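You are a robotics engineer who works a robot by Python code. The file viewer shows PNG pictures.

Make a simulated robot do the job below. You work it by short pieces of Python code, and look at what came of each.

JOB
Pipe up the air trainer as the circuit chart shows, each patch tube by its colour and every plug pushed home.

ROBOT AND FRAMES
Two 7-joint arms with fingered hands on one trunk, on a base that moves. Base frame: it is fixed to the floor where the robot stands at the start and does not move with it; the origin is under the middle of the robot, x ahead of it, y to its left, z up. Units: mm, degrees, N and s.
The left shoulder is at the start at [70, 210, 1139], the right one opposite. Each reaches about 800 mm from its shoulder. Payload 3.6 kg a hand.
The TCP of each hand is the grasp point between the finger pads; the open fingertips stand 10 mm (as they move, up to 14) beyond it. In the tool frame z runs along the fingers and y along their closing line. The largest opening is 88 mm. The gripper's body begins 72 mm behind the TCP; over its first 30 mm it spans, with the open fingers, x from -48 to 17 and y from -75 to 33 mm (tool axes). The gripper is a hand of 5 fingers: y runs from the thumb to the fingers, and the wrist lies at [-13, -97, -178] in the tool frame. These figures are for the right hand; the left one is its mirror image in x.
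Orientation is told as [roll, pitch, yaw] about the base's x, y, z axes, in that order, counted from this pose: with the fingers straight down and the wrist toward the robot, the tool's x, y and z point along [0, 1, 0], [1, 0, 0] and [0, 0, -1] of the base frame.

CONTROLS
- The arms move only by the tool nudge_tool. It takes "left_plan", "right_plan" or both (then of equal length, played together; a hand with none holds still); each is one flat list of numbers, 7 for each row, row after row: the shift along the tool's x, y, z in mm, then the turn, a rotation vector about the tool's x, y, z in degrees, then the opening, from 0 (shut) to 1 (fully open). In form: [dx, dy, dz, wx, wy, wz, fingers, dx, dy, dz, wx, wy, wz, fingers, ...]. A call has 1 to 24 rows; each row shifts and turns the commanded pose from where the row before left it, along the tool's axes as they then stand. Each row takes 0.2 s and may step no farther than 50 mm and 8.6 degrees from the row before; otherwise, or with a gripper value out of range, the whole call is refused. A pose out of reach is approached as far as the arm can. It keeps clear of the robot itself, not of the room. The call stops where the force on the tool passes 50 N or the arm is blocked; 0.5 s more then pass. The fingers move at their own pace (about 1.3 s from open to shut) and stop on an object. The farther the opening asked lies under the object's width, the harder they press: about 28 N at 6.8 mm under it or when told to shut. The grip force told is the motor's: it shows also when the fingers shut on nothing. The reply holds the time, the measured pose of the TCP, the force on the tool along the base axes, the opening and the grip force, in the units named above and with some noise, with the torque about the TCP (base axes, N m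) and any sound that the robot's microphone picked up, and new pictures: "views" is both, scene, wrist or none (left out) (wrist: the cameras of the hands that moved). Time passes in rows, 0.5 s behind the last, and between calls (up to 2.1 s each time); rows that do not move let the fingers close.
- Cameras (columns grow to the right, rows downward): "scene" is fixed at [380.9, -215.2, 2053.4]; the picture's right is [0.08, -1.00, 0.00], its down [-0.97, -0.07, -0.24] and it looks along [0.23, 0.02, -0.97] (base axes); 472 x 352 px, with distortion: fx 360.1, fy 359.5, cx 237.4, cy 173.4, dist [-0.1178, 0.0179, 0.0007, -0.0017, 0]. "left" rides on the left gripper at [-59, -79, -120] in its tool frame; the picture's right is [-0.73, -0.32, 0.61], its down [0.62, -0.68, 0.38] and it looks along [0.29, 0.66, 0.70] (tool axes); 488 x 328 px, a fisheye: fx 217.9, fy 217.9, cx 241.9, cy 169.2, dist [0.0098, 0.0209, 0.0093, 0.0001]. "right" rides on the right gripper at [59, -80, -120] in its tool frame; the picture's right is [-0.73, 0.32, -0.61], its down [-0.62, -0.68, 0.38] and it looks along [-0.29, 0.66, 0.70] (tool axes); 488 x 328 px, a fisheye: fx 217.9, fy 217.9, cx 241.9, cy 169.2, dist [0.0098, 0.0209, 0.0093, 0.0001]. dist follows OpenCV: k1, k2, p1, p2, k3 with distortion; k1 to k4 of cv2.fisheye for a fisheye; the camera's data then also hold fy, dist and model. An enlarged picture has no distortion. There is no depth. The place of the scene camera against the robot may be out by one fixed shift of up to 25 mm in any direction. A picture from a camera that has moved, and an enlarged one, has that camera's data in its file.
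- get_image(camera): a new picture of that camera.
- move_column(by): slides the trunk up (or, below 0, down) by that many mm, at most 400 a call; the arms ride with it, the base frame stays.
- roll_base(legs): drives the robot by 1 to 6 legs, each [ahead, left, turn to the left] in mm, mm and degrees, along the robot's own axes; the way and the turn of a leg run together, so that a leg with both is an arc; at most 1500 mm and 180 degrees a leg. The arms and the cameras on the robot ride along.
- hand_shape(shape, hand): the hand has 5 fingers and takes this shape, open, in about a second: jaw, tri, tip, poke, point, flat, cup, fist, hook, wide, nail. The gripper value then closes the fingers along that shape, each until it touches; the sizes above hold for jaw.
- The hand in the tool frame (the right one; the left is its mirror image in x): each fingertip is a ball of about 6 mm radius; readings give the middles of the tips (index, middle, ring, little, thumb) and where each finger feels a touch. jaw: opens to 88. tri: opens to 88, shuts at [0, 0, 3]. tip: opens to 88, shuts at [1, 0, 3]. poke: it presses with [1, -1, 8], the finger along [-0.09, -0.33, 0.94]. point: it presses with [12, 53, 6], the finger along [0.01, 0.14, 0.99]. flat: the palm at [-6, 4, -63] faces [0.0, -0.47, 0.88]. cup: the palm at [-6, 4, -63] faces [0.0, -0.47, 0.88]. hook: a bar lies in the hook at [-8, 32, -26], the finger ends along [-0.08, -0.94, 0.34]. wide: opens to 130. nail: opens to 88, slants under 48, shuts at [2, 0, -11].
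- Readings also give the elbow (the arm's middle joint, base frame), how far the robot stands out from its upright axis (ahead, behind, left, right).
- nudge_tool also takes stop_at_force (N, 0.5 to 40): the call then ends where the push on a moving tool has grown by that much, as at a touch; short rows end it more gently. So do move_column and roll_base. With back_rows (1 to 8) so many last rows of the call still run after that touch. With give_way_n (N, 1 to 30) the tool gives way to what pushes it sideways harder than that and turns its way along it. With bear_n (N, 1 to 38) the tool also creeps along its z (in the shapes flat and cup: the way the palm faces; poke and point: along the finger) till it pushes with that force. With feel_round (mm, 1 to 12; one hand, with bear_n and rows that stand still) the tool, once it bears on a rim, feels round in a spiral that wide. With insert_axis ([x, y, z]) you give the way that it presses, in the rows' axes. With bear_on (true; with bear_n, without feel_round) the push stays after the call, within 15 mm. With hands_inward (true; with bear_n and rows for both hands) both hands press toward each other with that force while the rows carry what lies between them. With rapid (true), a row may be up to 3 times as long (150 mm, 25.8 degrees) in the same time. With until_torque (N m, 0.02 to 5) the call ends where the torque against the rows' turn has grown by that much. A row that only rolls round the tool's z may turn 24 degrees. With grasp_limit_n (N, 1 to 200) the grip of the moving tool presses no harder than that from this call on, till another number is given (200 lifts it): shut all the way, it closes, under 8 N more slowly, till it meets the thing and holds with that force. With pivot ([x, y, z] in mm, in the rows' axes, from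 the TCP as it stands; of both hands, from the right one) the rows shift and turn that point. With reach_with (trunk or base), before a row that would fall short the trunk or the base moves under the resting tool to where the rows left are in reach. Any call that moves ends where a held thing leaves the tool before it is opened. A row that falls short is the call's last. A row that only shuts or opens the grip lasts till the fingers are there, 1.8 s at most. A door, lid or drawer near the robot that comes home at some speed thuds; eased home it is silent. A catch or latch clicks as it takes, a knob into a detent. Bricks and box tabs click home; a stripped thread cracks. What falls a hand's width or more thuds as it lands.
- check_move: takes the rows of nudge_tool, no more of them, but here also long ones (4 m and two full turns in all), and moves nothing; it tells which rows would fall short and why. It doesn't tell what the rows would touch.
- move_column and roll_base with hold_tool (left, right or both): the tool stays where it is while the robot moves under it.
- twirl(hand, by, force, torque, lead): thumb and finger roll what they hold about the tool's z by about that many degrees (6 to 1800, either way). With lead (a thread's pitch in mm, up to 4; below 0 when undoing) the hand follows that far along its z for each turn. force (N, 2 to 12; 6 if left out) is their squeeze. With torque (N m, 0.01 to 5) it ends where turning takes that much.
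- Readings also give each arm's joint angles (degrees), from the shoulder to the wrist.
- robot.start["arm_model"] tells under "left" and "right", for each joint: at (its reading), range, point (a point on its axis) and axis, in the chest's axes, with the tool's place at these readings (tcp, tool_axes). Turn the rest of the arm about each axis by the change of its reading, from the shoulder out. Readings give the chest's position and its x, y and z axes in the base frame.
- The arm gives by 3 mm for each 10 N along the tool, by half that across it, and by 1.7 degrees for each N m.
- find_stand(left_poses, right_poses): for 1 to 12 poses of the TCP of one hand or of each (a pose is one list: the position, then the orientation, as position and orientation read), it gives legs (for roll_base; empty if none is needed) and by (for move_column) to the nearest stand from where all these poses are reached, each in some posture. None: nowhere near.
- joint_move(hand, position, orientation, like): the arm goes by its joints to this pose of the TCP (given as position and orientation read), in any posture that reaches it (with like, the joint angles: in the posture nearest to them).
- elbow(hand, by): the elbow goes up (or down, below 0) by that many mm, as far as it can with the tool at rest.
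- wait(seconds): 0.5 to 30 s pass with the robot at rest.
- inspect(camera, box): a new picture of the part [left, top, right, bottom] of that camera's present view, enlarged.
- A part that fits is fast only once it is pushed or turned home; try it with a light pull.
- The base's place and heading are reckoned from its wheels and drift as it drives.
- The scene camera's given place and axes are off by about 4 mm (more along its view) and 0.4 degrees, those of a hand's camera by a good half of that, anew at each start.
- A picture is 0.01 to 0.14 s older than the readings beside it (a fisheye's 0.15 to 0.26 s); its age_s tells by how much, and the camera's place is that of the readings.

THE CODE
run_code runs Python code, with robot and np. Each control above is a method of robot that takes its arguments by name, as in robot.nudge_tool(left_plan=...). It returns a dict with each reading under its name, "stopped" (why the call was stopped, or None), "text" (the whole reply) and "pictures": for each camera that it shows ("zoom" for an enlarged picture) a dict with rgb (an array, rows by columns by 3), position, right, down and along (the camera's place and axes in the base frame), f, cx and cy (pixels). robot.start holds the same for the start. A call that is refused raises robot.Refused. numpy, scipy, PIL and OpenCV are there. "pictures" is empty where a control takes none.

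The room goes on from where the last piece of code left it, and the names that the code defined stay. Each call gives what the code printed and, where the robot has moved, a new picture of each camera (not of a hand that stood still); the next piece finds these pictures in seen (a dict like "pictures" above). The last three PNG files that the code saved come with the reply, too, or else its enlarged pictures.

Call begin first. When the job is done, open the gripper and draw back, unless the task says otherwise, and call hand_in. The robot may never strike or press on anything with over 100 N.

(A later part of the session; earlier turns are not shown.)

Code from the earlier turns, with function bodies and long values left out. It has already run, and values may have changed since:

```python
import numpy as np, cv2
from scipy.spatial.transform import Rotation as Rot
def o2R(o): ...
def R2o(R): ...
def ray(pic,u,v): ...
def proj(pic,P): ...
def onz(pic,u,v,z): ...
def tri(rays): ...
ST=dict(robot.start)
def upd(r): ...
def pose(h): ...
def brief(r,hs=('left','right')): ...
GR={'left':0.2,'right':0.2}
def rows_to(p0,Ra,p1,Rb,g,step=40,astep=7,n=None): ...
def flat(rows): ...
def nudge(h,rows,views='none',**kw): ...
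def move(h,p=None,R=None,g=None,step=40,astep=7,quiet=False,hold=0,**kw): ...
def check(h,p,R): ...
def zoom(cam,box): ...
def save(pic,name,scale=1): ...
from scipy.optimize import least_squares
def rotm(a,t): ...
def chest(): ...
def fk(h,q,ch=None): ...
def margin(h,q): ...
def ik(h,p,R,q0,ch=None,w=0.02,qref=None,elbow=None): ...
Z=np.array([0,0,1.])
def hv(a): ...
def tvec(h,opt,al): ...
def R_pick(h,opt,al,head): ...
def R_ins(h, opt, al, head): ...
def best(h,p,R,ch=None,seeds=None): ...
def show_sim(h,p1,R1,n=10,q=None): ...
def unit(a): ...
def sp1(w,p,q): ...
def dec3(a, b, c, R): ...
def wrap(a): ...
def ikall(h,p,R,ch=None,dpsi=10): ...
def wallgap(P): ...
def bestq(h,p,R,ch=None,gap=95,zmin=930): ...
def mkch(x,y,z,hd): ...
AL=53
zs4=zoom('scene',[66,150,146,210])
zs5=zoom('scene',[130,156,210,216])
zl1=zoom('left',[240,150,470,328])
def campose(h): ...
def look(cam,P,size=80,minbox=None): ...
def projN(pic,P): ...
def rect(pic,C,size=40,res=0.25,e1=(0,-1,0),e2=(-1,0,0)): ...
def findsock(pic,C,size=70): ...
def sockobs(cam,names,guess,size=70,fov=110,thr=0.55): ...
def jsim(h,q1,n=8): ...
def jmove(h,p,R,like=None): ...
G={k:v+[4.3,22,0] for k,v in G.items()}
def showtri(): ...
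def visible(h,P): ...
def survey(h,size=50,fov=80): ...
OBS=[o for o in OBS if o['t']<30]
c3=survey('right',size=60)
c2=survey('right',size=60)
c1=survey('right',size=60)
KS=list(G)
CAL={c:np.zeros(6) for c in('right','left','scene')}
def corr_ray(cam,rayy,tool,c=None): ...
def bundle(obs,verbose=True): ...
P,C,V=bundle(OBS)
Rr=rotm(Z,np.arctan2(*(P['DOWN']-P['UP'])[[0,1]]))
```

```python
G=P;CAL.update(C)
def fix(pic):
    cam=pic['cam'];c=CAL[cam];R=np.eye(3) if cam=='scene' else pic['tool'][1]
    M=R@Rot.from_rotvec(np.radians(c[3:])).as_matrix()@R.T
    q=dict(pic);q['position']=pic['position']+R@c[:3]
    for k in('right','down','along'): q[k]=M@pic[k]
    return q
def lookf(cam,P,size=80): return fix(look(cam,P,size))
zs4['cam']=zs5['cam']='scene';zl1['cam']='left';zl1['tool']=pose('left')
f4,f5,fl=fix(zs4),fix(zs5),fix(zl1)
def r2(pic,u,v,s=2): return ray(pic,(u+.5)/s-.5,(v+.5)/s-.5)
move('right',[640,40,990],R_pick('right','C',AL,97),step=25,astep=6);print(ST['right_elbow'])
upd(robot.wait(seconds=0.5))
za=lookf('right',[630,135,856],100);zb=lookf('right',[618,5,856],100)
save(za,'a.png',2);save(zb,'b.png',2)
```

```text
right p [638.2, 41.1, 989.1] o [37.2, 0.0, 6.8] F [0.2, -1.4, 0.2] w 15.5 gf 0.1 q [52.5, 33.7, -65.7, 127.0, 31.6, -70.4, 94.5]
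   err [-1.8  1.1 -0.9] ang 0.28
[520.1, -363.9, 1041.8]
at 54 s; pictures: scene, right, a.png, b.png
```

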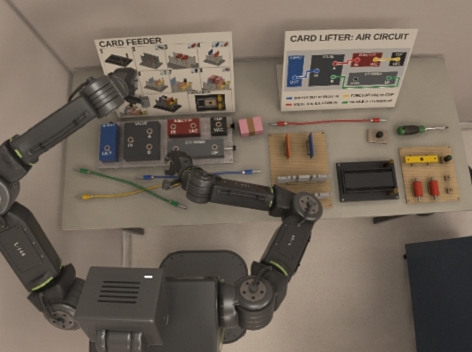

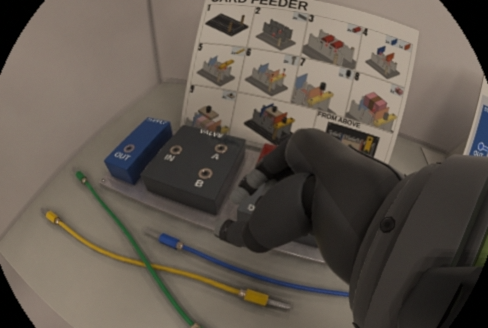

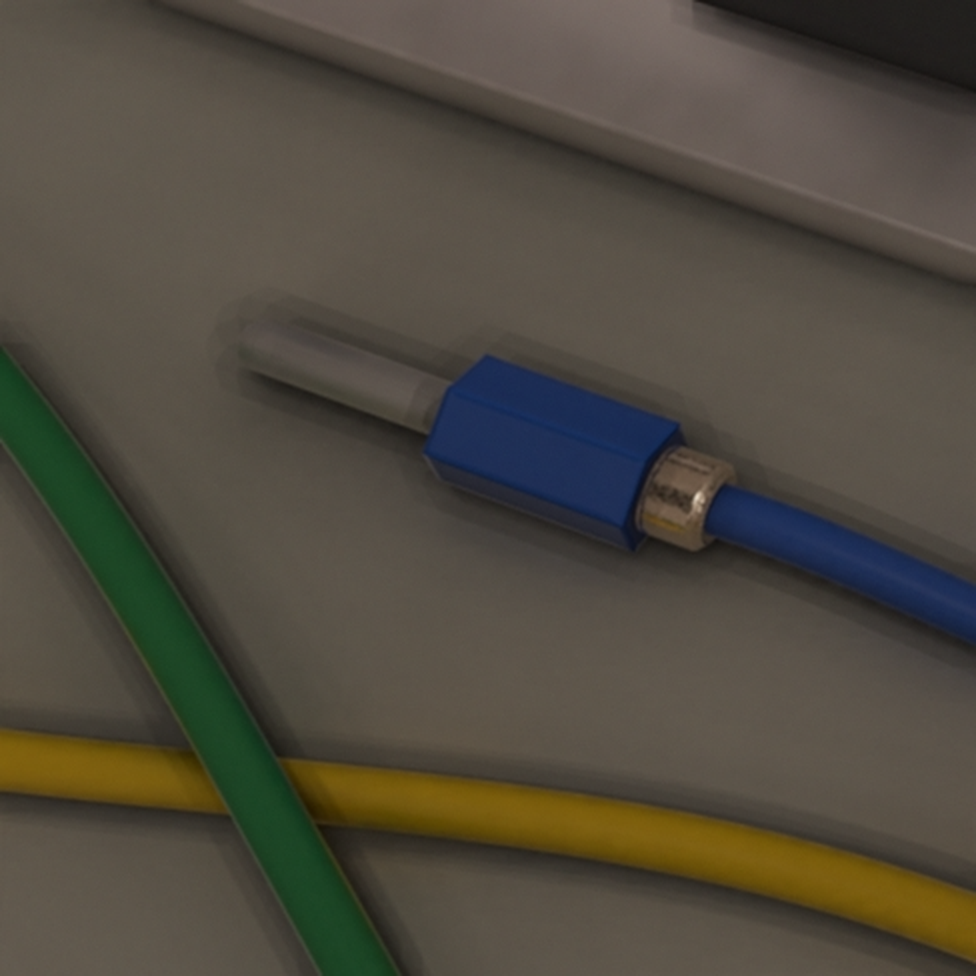

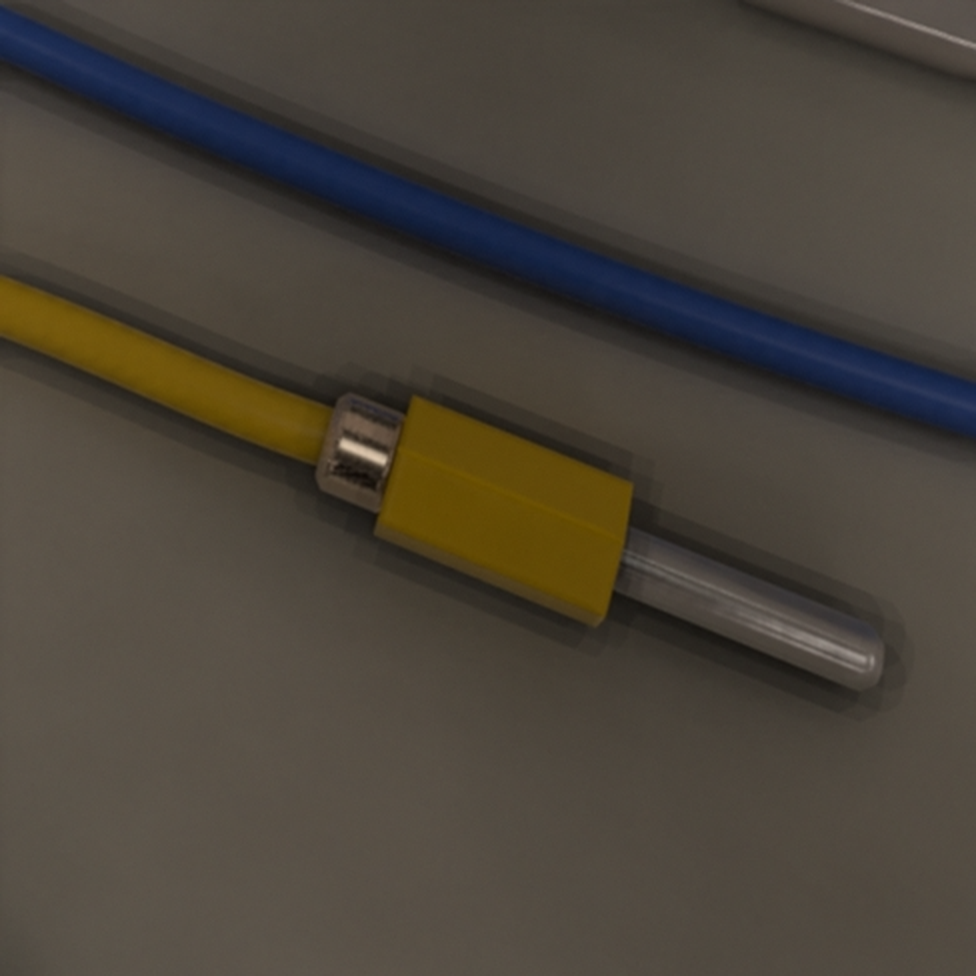

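```python
pts={'b rear':[(za,716,511),(f5,283,245)],'b sleeve back':[(za,657,486),(f5,256,246)],'b sleeve front':[(za,456,415),(f5,167,250)],'b tip':[(za,240,343),(f5,70,256)],
'y rear':[(zb,326,437),(f5,585,331)],'y sl back':[(zb,394,465),(f5,610,328)],'y sl front':[(zb,615,554),(f5,700,325)],'y tip':[(zb,882,664),(f5,803,323)]}
T={}
for k,v in pts.items(): T[k],e=tri([r2(*a) for a in v]);print(k,T[k],e)
for a,b in[('b rear','b sleeve back'),('b sleeve back','b sleeve front'),('b sleeve front','b tip'),('y rear','y sl back'),('y sl back','y sl front'),('y sl front','y tip')]:
    d=T[b]-T[a];print(a,b,np.linalg.norm(d),np.degrees(np.arctan2(d[1],d[0])))
ims=[rect(p,[632,135,856],(110,50),0.125)[0] for p in(za,f5)]
save(np.vstack(ims),'a.png')
```

```text
b rear [633.65 113.54 855.71] [0.17, 0.17]
b sleeve back [632.96 121.52 855.26] [0.3, 0.3]
b sleeve front [629.46 147.5  855.4 ] [0.05, 0.05]
b tip [624.85 175.23 856.93] [0.23, 0.23]
y rear [616.88  23.63 846.98] [0.42, 0.42]
y sl back [616.71  15.1  854.16] [0.21, 0.21]
y sl front [620.25 -10.71 851.88] [0.34, 0.34]
y tip [623.59 -40.68 851.37] [0.63, 0.63]
b rear b sleeve back 8.026663751326934 94.94709728912673
b sleeve back b sleeve front 26.215627042075205 97.68525411711387
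b sleeve front b tip 28.14763735504455 99.43357715173116
y rear y sl back 11.149660164194344 -91.0907552181123
y sl back y sl front 26.14701031572263 -82.1934416104109
y sl front y tip 30.1665858014938 -83.63728908006478
at 54 s; pictures: a.png
```

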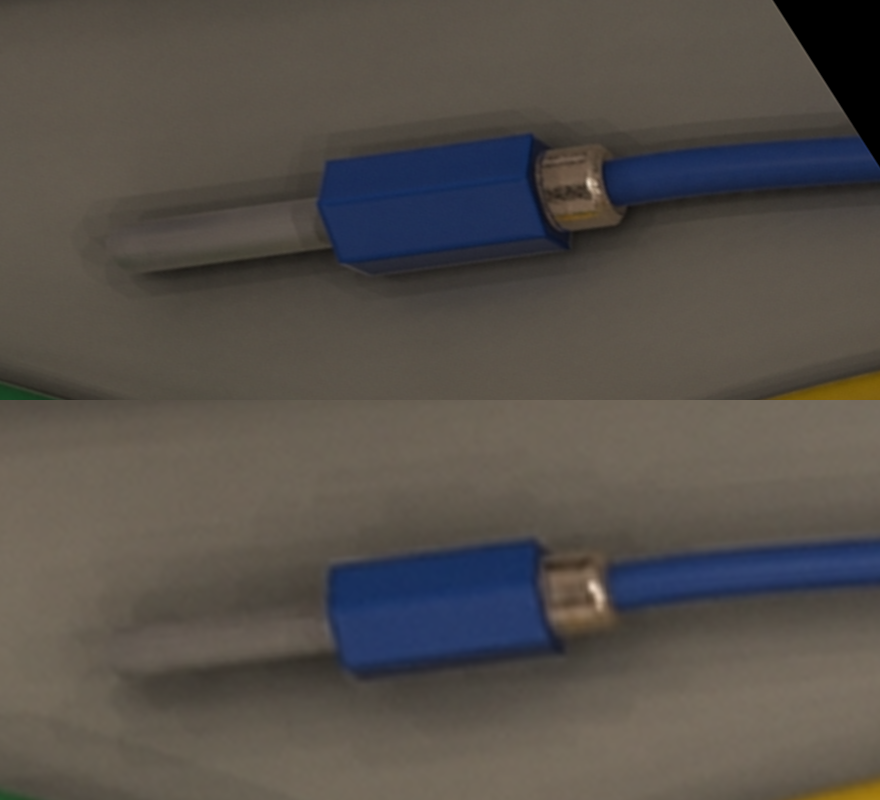

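```python
def goto(h,p,R,tol=0.7,tries=3,**kw):
    kw.setdefault('step',20);kw.setdefault('astep',6)
    for i in range(tries):
        r=move(h,p,R,quiet=True,**kw)
        if r['stopped']: break
        p1,R1=pose(h);RR=o2R(R) if np.shape(R)==(3,) else R
        if np.linalg.norm(p1-p)<tol and np.degrees(Rot.from_matrix(R1.T@RR).magnitude())<0.4: break
    brief(r,(h,));print('   err',pose(h)[0]-p,'elbow',ST[h+'_elbow'],'gap %.0f'%wallgap(ST[h+'_elbow']))
    return r
Rp=R_pick('right','C',AL,97.7)
cen=np.array([631.2,134.5,855.3])-2*hv(97.7)
pt=cen-3*Rp[:,2]
r=upd(robot.elbow(hand='right',by=70));print(ST['right_elbow'],ST['right_joint angles'])
GR['right']=0.33
goto('right',pt+[0,0,25],Rp,tries=2)
print(ST['right_fingertips'])
za=lookf('right',cen+[0,0,10],90);save(za,'a.png',2)
zb=lookf('left',cen+[0,0,10],120);save(zb,'b.png',2)
```

```text
[545.9, -381.1, 1107.1] [69.9, 37.5, -84.0, 127.1, 32.7, -62.4, 108.7]
right p [632.3, 129.5, 884.1] o [37.0, 0.1, 8.0] F [-0.1, -0.5, -0.4] w 27.9 gf 0.0 q [58.6, 19.7, -90.4, 107.4, 16.1, -57.4, 112.3]
   err [ 0.59 -1.23  1.4 ] elbow [544.9, -292.9, 1041.9] gap 762
[[0.6, 20.6, 2.6], [-7.1, -2.3, -39.9], [-21.4, -6.7, -46.5], [-30.8, -6.7, -51.9], [0.4, -21.5, 2.7]]
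at 57 s; pictures: scene, right, a.png, b.png
```

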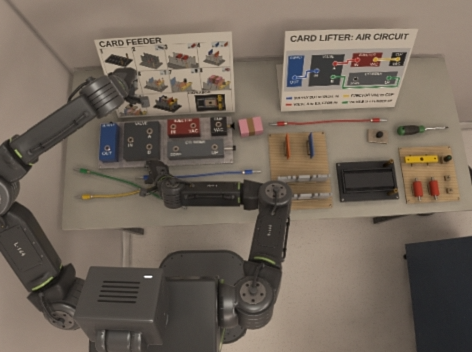

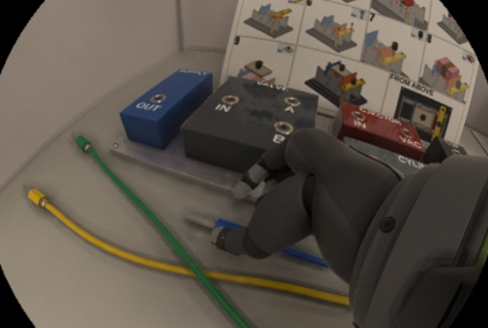

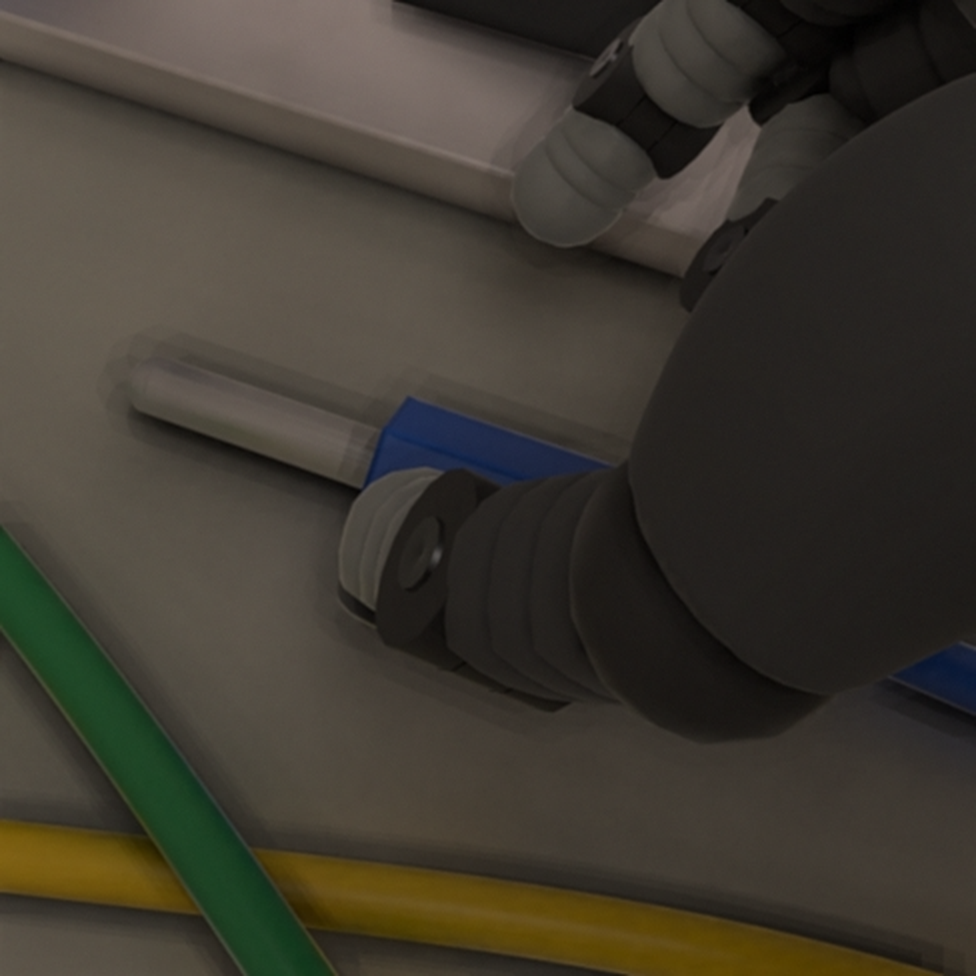

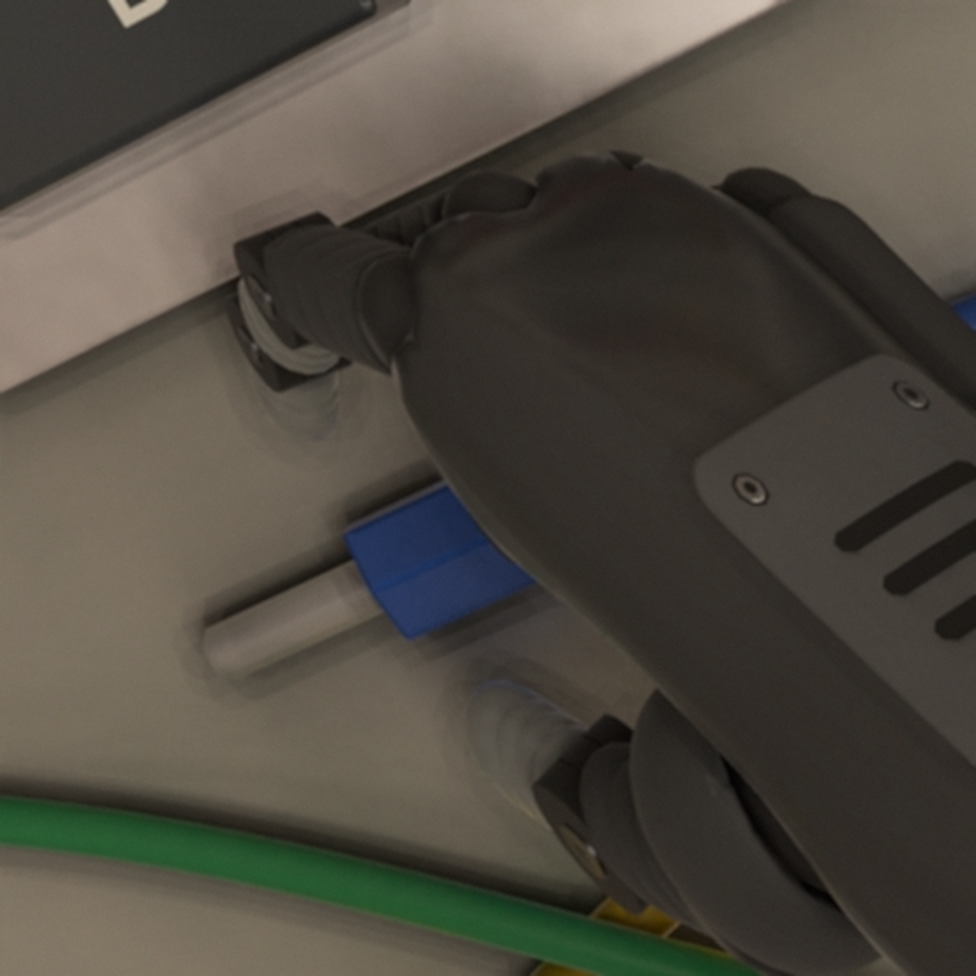

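```python
def overlay(pic,pts,name,s=2,lines=()):
    im=cv2.resize(np.asarray(pic['rgb'],np.uint8),None,fx=s,fy=s,interpolation=cv2.INTER_CUBIC)
    for P in pts:
        u,v=(proj(pic,P)+.5)*s-.5;cv2.drawMarker(im,(int(round(u)),int(round(v))),(255,0,255),cv2.MARKER_CROSS,14,1)
    for A,B in lines:
        a=(proj(pic,A)+.5)*s-.5;b=(proj(pic,B)+.5)*s-.5;cv2.line(im,tuple(a.round().astype(int)),tuple(b.round().astype(int)),(0,255,255),1)
    if name: save(im,name)
    return im
def tips(h):
    p,R=pose(h);return [p+R@np.array(ST[h+'_fingertips'][i]) for i in(0,4)]
overlay(za,tips('right')+[T['b sleeve front'],T['b tip']],'a.png')
def wmove(h,d,n=None,step=3,g=None,hold=0,**kw):
    p,R=pose(h);d=np.array(d,float)
    if g is not None: GR[h]=g
    n=n or max(1,int(np.ceil(np.linalg.norm(d)/step)))
    rows=[list(R.T@d/n)+[0,0,0,GR[h]]]*n+[[0,0,0,0,0,0,GR[h]]]*hold
    r=nudge(h,rows,**kw);brief(r,(h,));return r
goto('right',pt+[0,0,8],Rp,tries=2)
r=wmove('right',[0,0,-13],step=1.2,stop_at_force=3);print(r['text'])
print(pt,tips('right'))
za=lookf('right',cen,70);overlay(za,tips('right')+[T['b sleeve front'],T['b tip']],'b.png')
```

```text
right p [631.7, 130.7, 865.5] o [37.1, 0.0, 7.7] F [-0.1, -0.5, 0.7] w 27.9 gf 0.0 q [57.1, 19.2, -91.5, 105.2, 13.5, -55.7, 113.5]
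   err [-0.01 -0.03 -0.2 ] elbow [540.6, -288.9, 1033.6] gap 757
right p [631.3, 131.0, 860.5] o [37.1, 0.1, 7.7] F [-0.2, 0.1, 1.3] w 28.8 gf 0.2 q [56.4, 19.1, -91.5, 104.5, 12.9, -55.1, 113.3]
STOPPED stopped in row 9 (right hand): the force on the tool changed by as much as was asked; the commanded pose now lies on the row's line, as far along as the tool got
time: 61.0
left_position: [771.8, 92.2, 1214.0]
left_orientation: [-0.2, 0.0, 5.8]
left_contact_force: [-0.1, 1.2, 0.2]
left_ft_torque: [-0.03, -0.02, -0.01]
left_grip_width: 17.5
left_finger_force: 0.0
left_shape: nail
left_fingertips: [[-2.1, 14.9, -10.1], [6.9, -3.3, -39.5], [20.7, -5.8, -46.7], [30.5, -7.4, -51.5], [-1.9, -15.0, -11.2]]
left_joint angles: [129.2, 24.3, -110.7, 86.0, 93.5, -70.1, 60.8]
left_elbow: [465.8, 300.1, 1374.7]
right_position: [631.3, 131.0, 860.5]
right_orientation: [37.1, 0.1, 7.7]
right_contact_force: [-0.2, 0.1, 1.3]
right_ft_torque: [0.0, 0.02, -0.04]
right_grip_width: 28.8
right_finger_force: 0.2
right_shape: tip
right_fingertips: [[0.6, 20.6, 2.6], [-7.1, -2.3, -39.9], [-21.4, -6.7, -46.5], [-30.8, -6.7, -51.9], [0.4, -21.5, 2.7]]
right_touch: [-, -, -, -, [-3.7, -23.2, 9.5]]
right_joint angles: [56.4, 19.1, -91.5, 104.5, 12.9, -55.1, 113.3]
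right_elbow: [539.9, -290.6, 1033.2]
right joints allow a turn about the tool's z of: [100.0, -350.0]
trunk travel left (down, up): [-734.0, 206.0]
robot x, y, heading: [195.4, -39.4, 5.7]
stands out: [639.0, 267.0, 386.0, 336.0]
chest position: [196.0, -38.7, 1197.4]
chest axes: [[0.9949, 0.1011, -0.003], [-0.1011, 0.9949, -0.0004], [0.003, 0.0007, 1.0]]
stops so far: 1
stopped in row 9 (right hand): the force on the tool changed by as much as was asked; the commanded pose now lies on the row's line, as far along as the tool got
[631.71 130.73 857.7 ] [array([651.44, 135.79, 858.75]), array([609.73, 130.05, 858.63])]
at 61 s; pictures: scene, right, a.png, b.png
```

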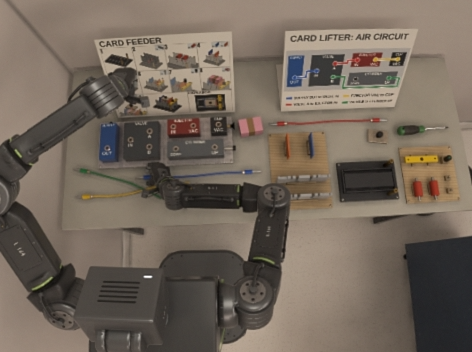

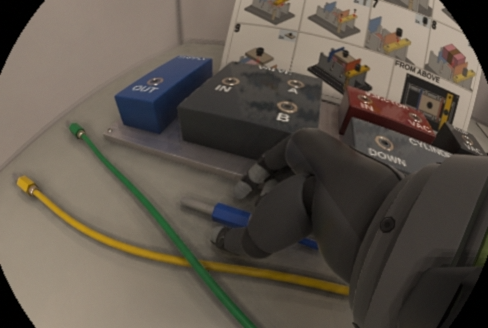

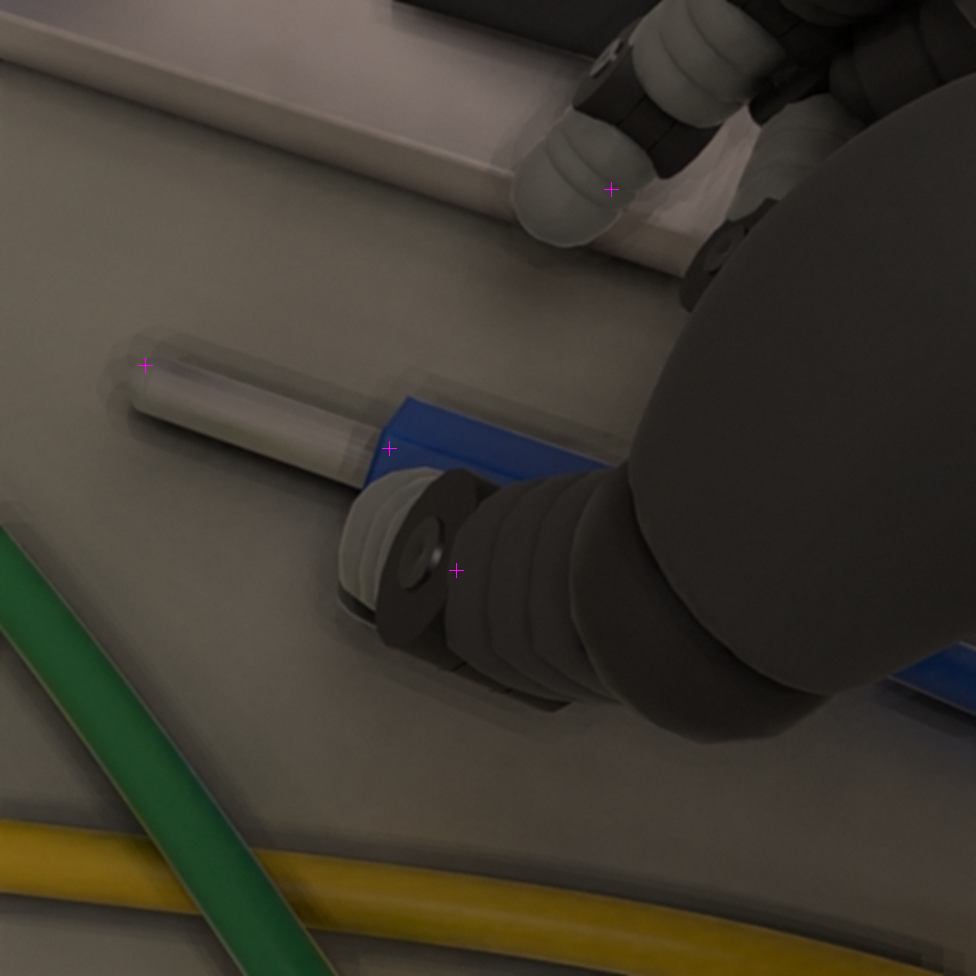

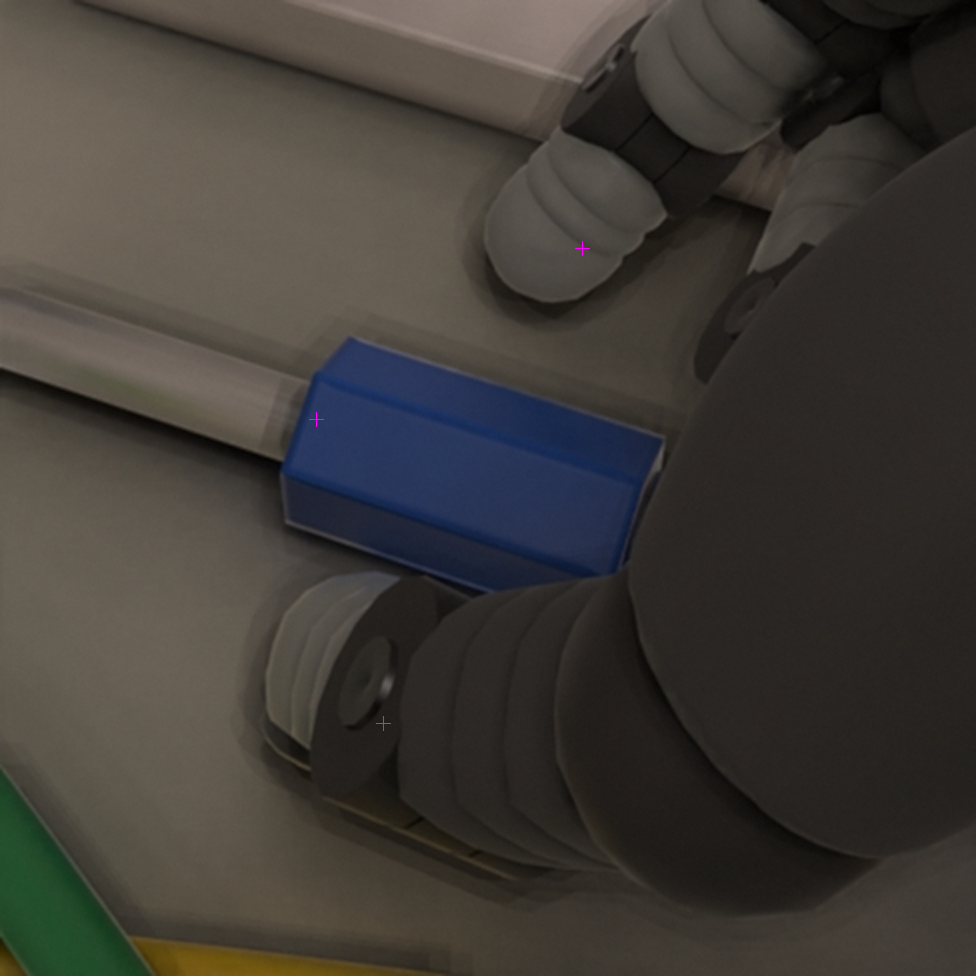

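```python
r=wmove('right',[0,0,0],g=0.0,n=1,hold=2)
print(r.get('right_touch'),r['right_fingertips'])
za=lookf('right',cen,70);overlay(za,tips('right')+[T['b sleeve front'],T['b tip']],'a.png')
r=wmove('right',[0,0,24],step=6)
print(r.get('right_touch'),r['right_fingertips'])
za=lookf('right',cen+[0,5,24],100);overlay(za,tips('right'),'b.png')
```

```text
right p [631.0, 129.9, 861.2] o [37.2, -0.1, 7.6] F [0.2, -1.1, 3.4] w 8.5 gf 28.1 q [56.3, 19.3, -91.5, 104.7, 12.7, -55.2, 113.4]
[[-0.5, 7.4, 3.6], None, None, None, [0.0, -5.5, 2.7]] [[1.1, 9.1, 2.7], [-7.1, -3.2, -45.8], [-21.1, -6.6, -52.0], [-29.6, -7.2, -56.6], [0.9, -8.3, 1.9]]
right p [631.3, 129.3, 884.8] o [37.2, -0.1, 7.6] F [0.1, 0.3, 0.0] w 5.6 gf 12.7 q [58.2, 19.8, -90.0, 107.8, 15.6, -58.0, 112.3]
[[0.8, 6.6, 5.1], None, None, None, [-0.2, -4.5, 3.9]] [[3.0, 8.5, 2.0], [-6.6, -1.9, -49.9], [-21.2, -3.3, -55.1], [-30.8, -4.2, -59.8], [1.3, -6.6, 1.8]]
at 64 s; pictures: scene, right, a.png, b.png
```

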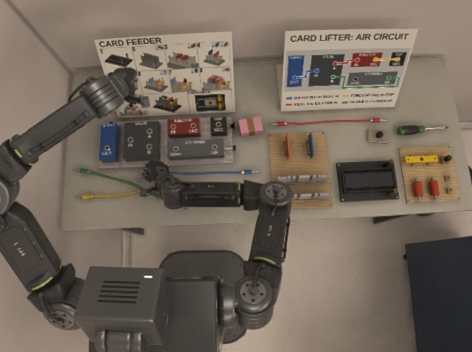

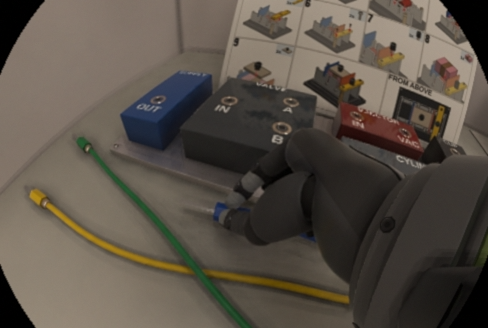

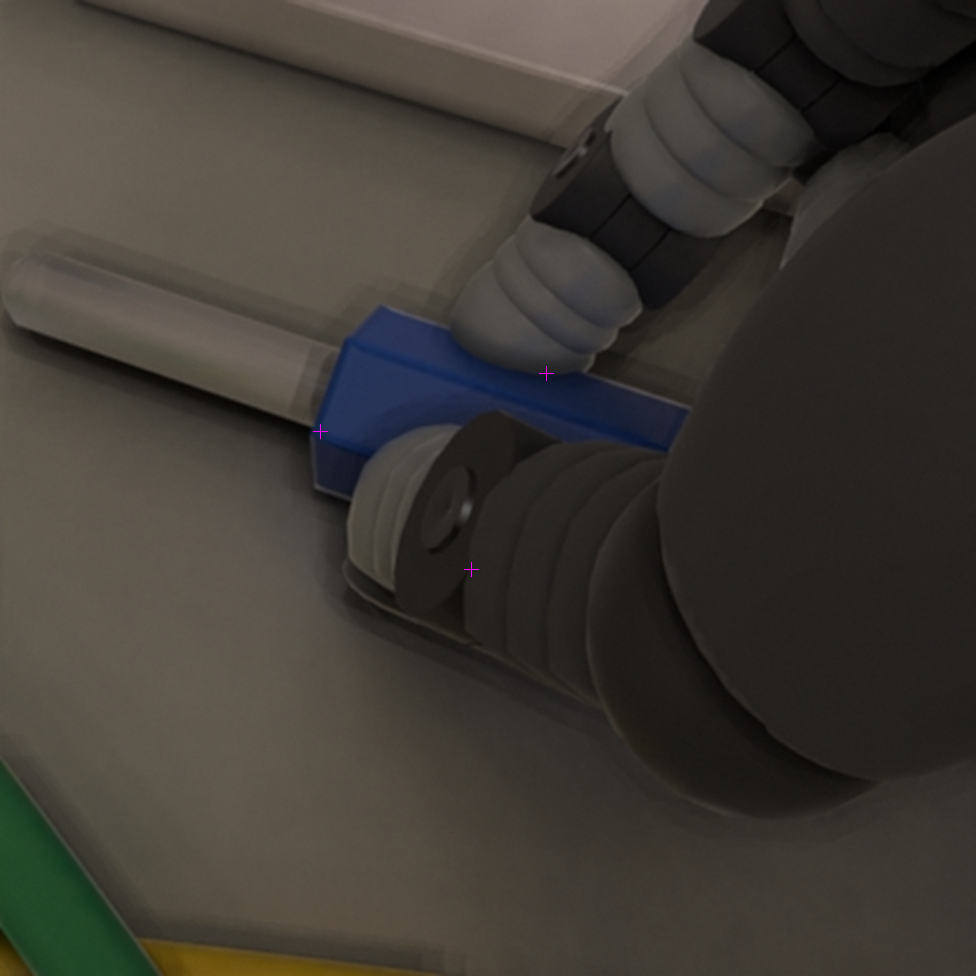

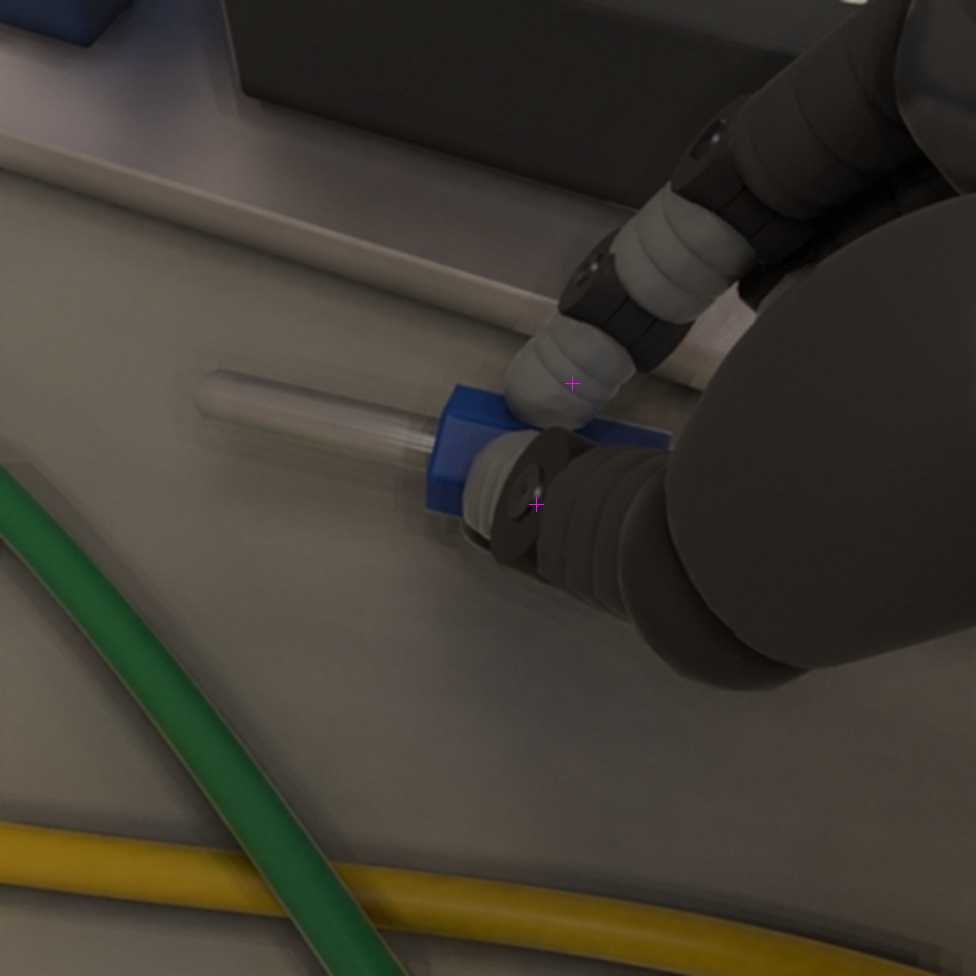

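```python
r=upd(robot.wait(seconds=2));brief(r,('right',));print(r.get('right_touch'),r['right_fingertips'])
p,R=pose('right')
za=lookf('right',p+R@[5,0,8],100);save(za,'a.png',2)
zb=lookf('left',p+R@[5,0,8],100);save(zb,'b.png',2)
zc=lookf('scene',p+[0,-150,0],500);save(zc,'c.png',2)
```

```text
right p [631.3, 129.6, 885.1] o [37.1, -0.1, 7.7] F [0.1, 0.2, 0.0] w 0.0 gf 27.8 q [58.2, 19.7, -90.0, 107.7, 15.7, -58.0, 112.3]
None [[7.0, -21.8, -12.7], [-7.9, -0.9, -44.2], [-20.9, -5.6, -50.0], [-29.6, -6.8, -55.4], [-2.8, 11.6, -6.6]]
at 66 s; pictures: scene, right, a.png, b.png, c.png
```

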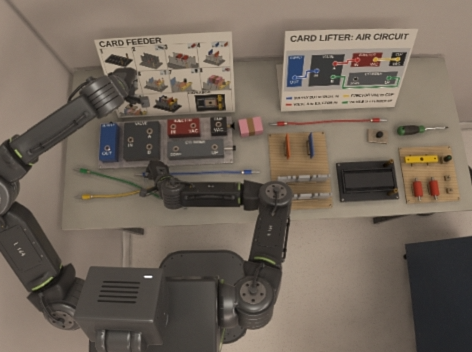

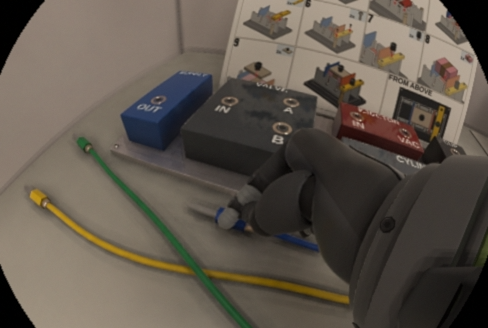

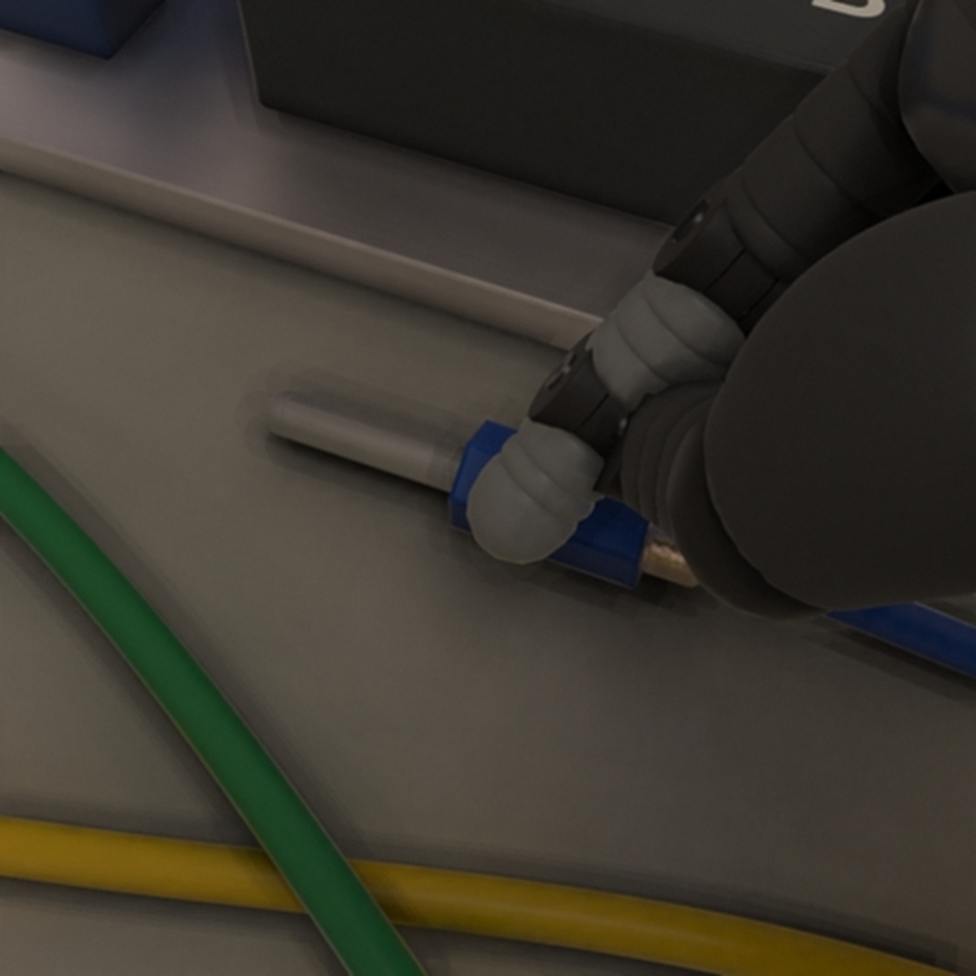

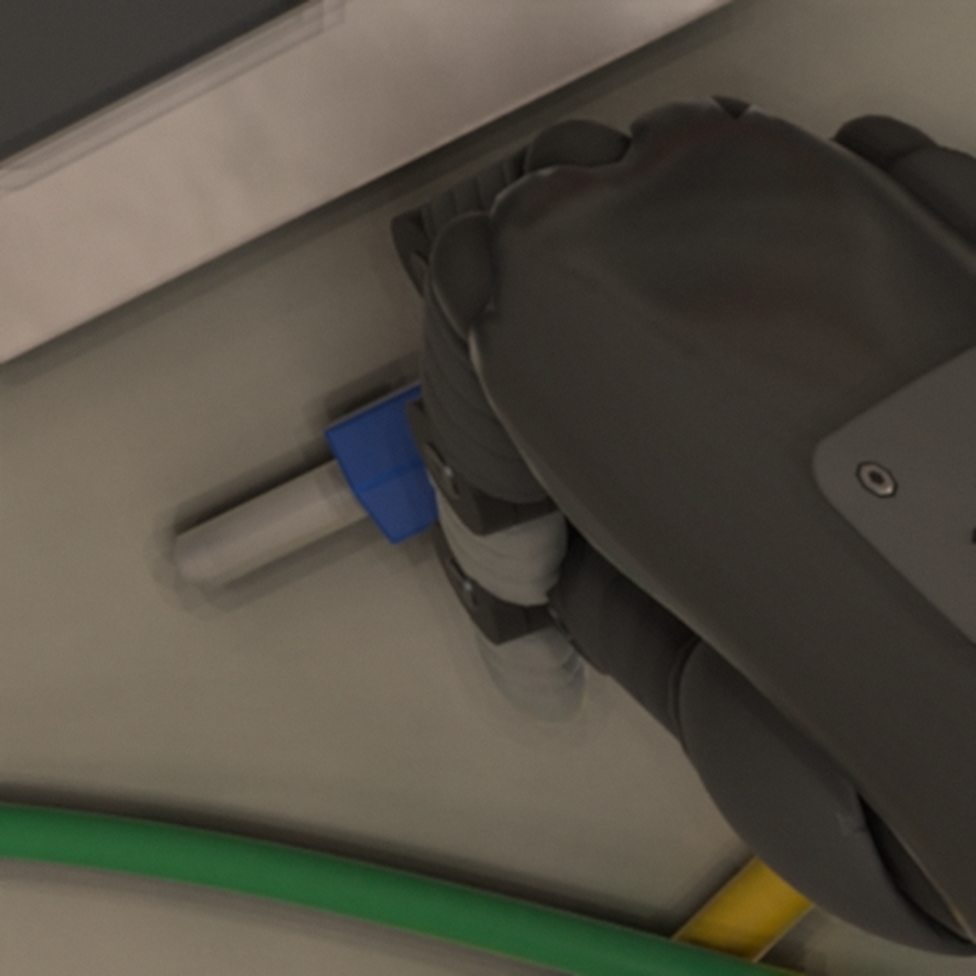

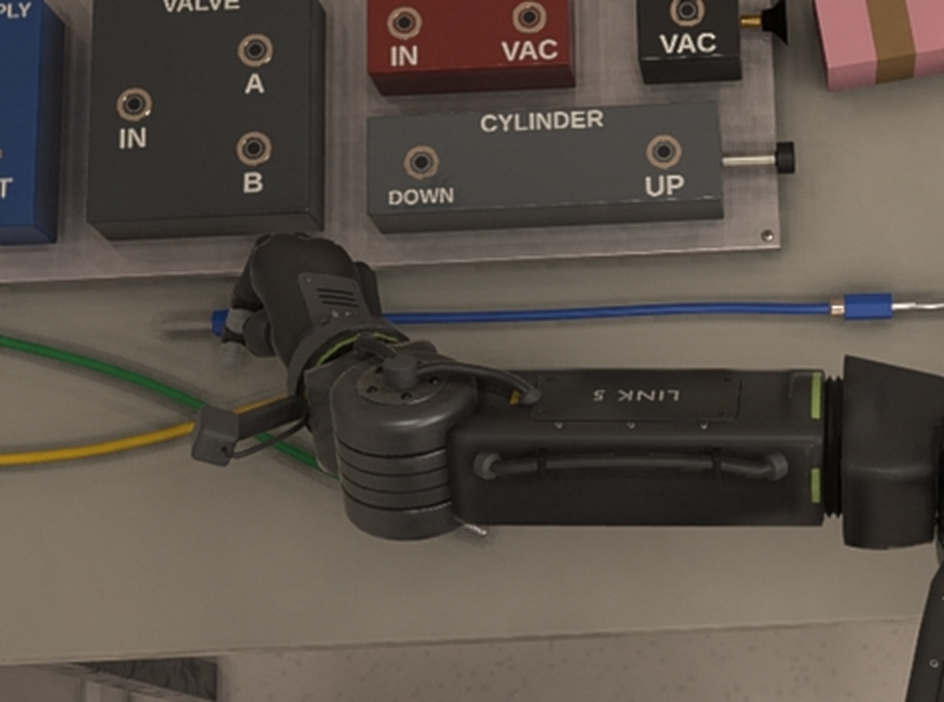

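```python
r=wmove('right',[0,0,20],g=0.4,step=7,hold=2)
r=upd(robot.hand_shape(shape='nail',hand='right'))
for g in(0.5,0.35,0.27,0.14):
    r=wmove('right',[0,0,0],g=g,n=1,hold=1);print(g,r['right_fingertips'])
p,R=pose('right')
za=lookf('right',p+R@[0,0,-8],70);overlay(za,tips('right'),'a.png')
zb=lookf('left',p+R@[0,0,-8],90);overlay(zb,tips('right'),'b.png')
```

```text
right p [630.8, 128.7, 904.5] o [37.1, -0.1, 7.7] F [-1.1, -0.6, -0.5] w 33.4 gf 0.1 q [59.9, 20.0, -88.5, 109.7, 18.2, -60.1, 111.3]
right p [630.8, 128.7, 904.8] o [37.1, -0.1, 7.7] F [-1.1, -0.4, 0.1] w 43.9 gf 0.0 q [59.9, 20.0, -88.5, 109.8, 18.3, -60.2, 111.3]
0.5 [[0.7, 28.3, -10.9], [-8.3, -2.5, -39.5], [-21.3, -5.9, -45.8], [-30.1, -7.3, -52.1], [0.2, -27.6, -12.6]]
right p [630.8, 128.7, 904.8] o [37.1, -0.1, 7.7] F [-0.3, 0.0, 0.2] w 31.1 gf 0.0 q [59.9, 20.0, -88.5, 109.8, 18.3, -60.2, 111.3]
0.35 [[1.2, 22.5, -10.0], [-6.7, -3.0, -40.7], [-21.3, -5.9, -45.8], [-30.6, -7.1, -51.8], [0.4, -21.7, -12.1]]
right p [630.8, 128.7, 904.8] o [37.1, -0.1, 7.7] F [0.2, -0.2, 0.6] w 22.9 gf 0.0 q [59.9, 20.0, -88.5, 109.8, 18.3, -60.2, 111.3]
0.27 [[1.9, 17.9, -10.3], [-7.5, -3.7, -38.4], [-21.2, -5.8, -46.8], [-30.6, -7.1, -51.8], [1.0, -18.2, -10.8]]
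right p [630.8, 128.7, 904.8] o [37.1, -0.1, 7.7] F [0.5, 0.3, 0.5] w 11.5 gf 0.0 q [59.9, 20.0, -88.5, 109.8, 18.3, -60.2, 111.3]
0.14 [[2.8, 9.6, -10.5], [-7.2, -3.1, -40.5], [-21.2, -5.8, -46.8], [-29.3, -7.4, -52.0], [2.1, -11.7, -11.2]]
at 74 s; pictures: scene, right, a.png, b.png
```

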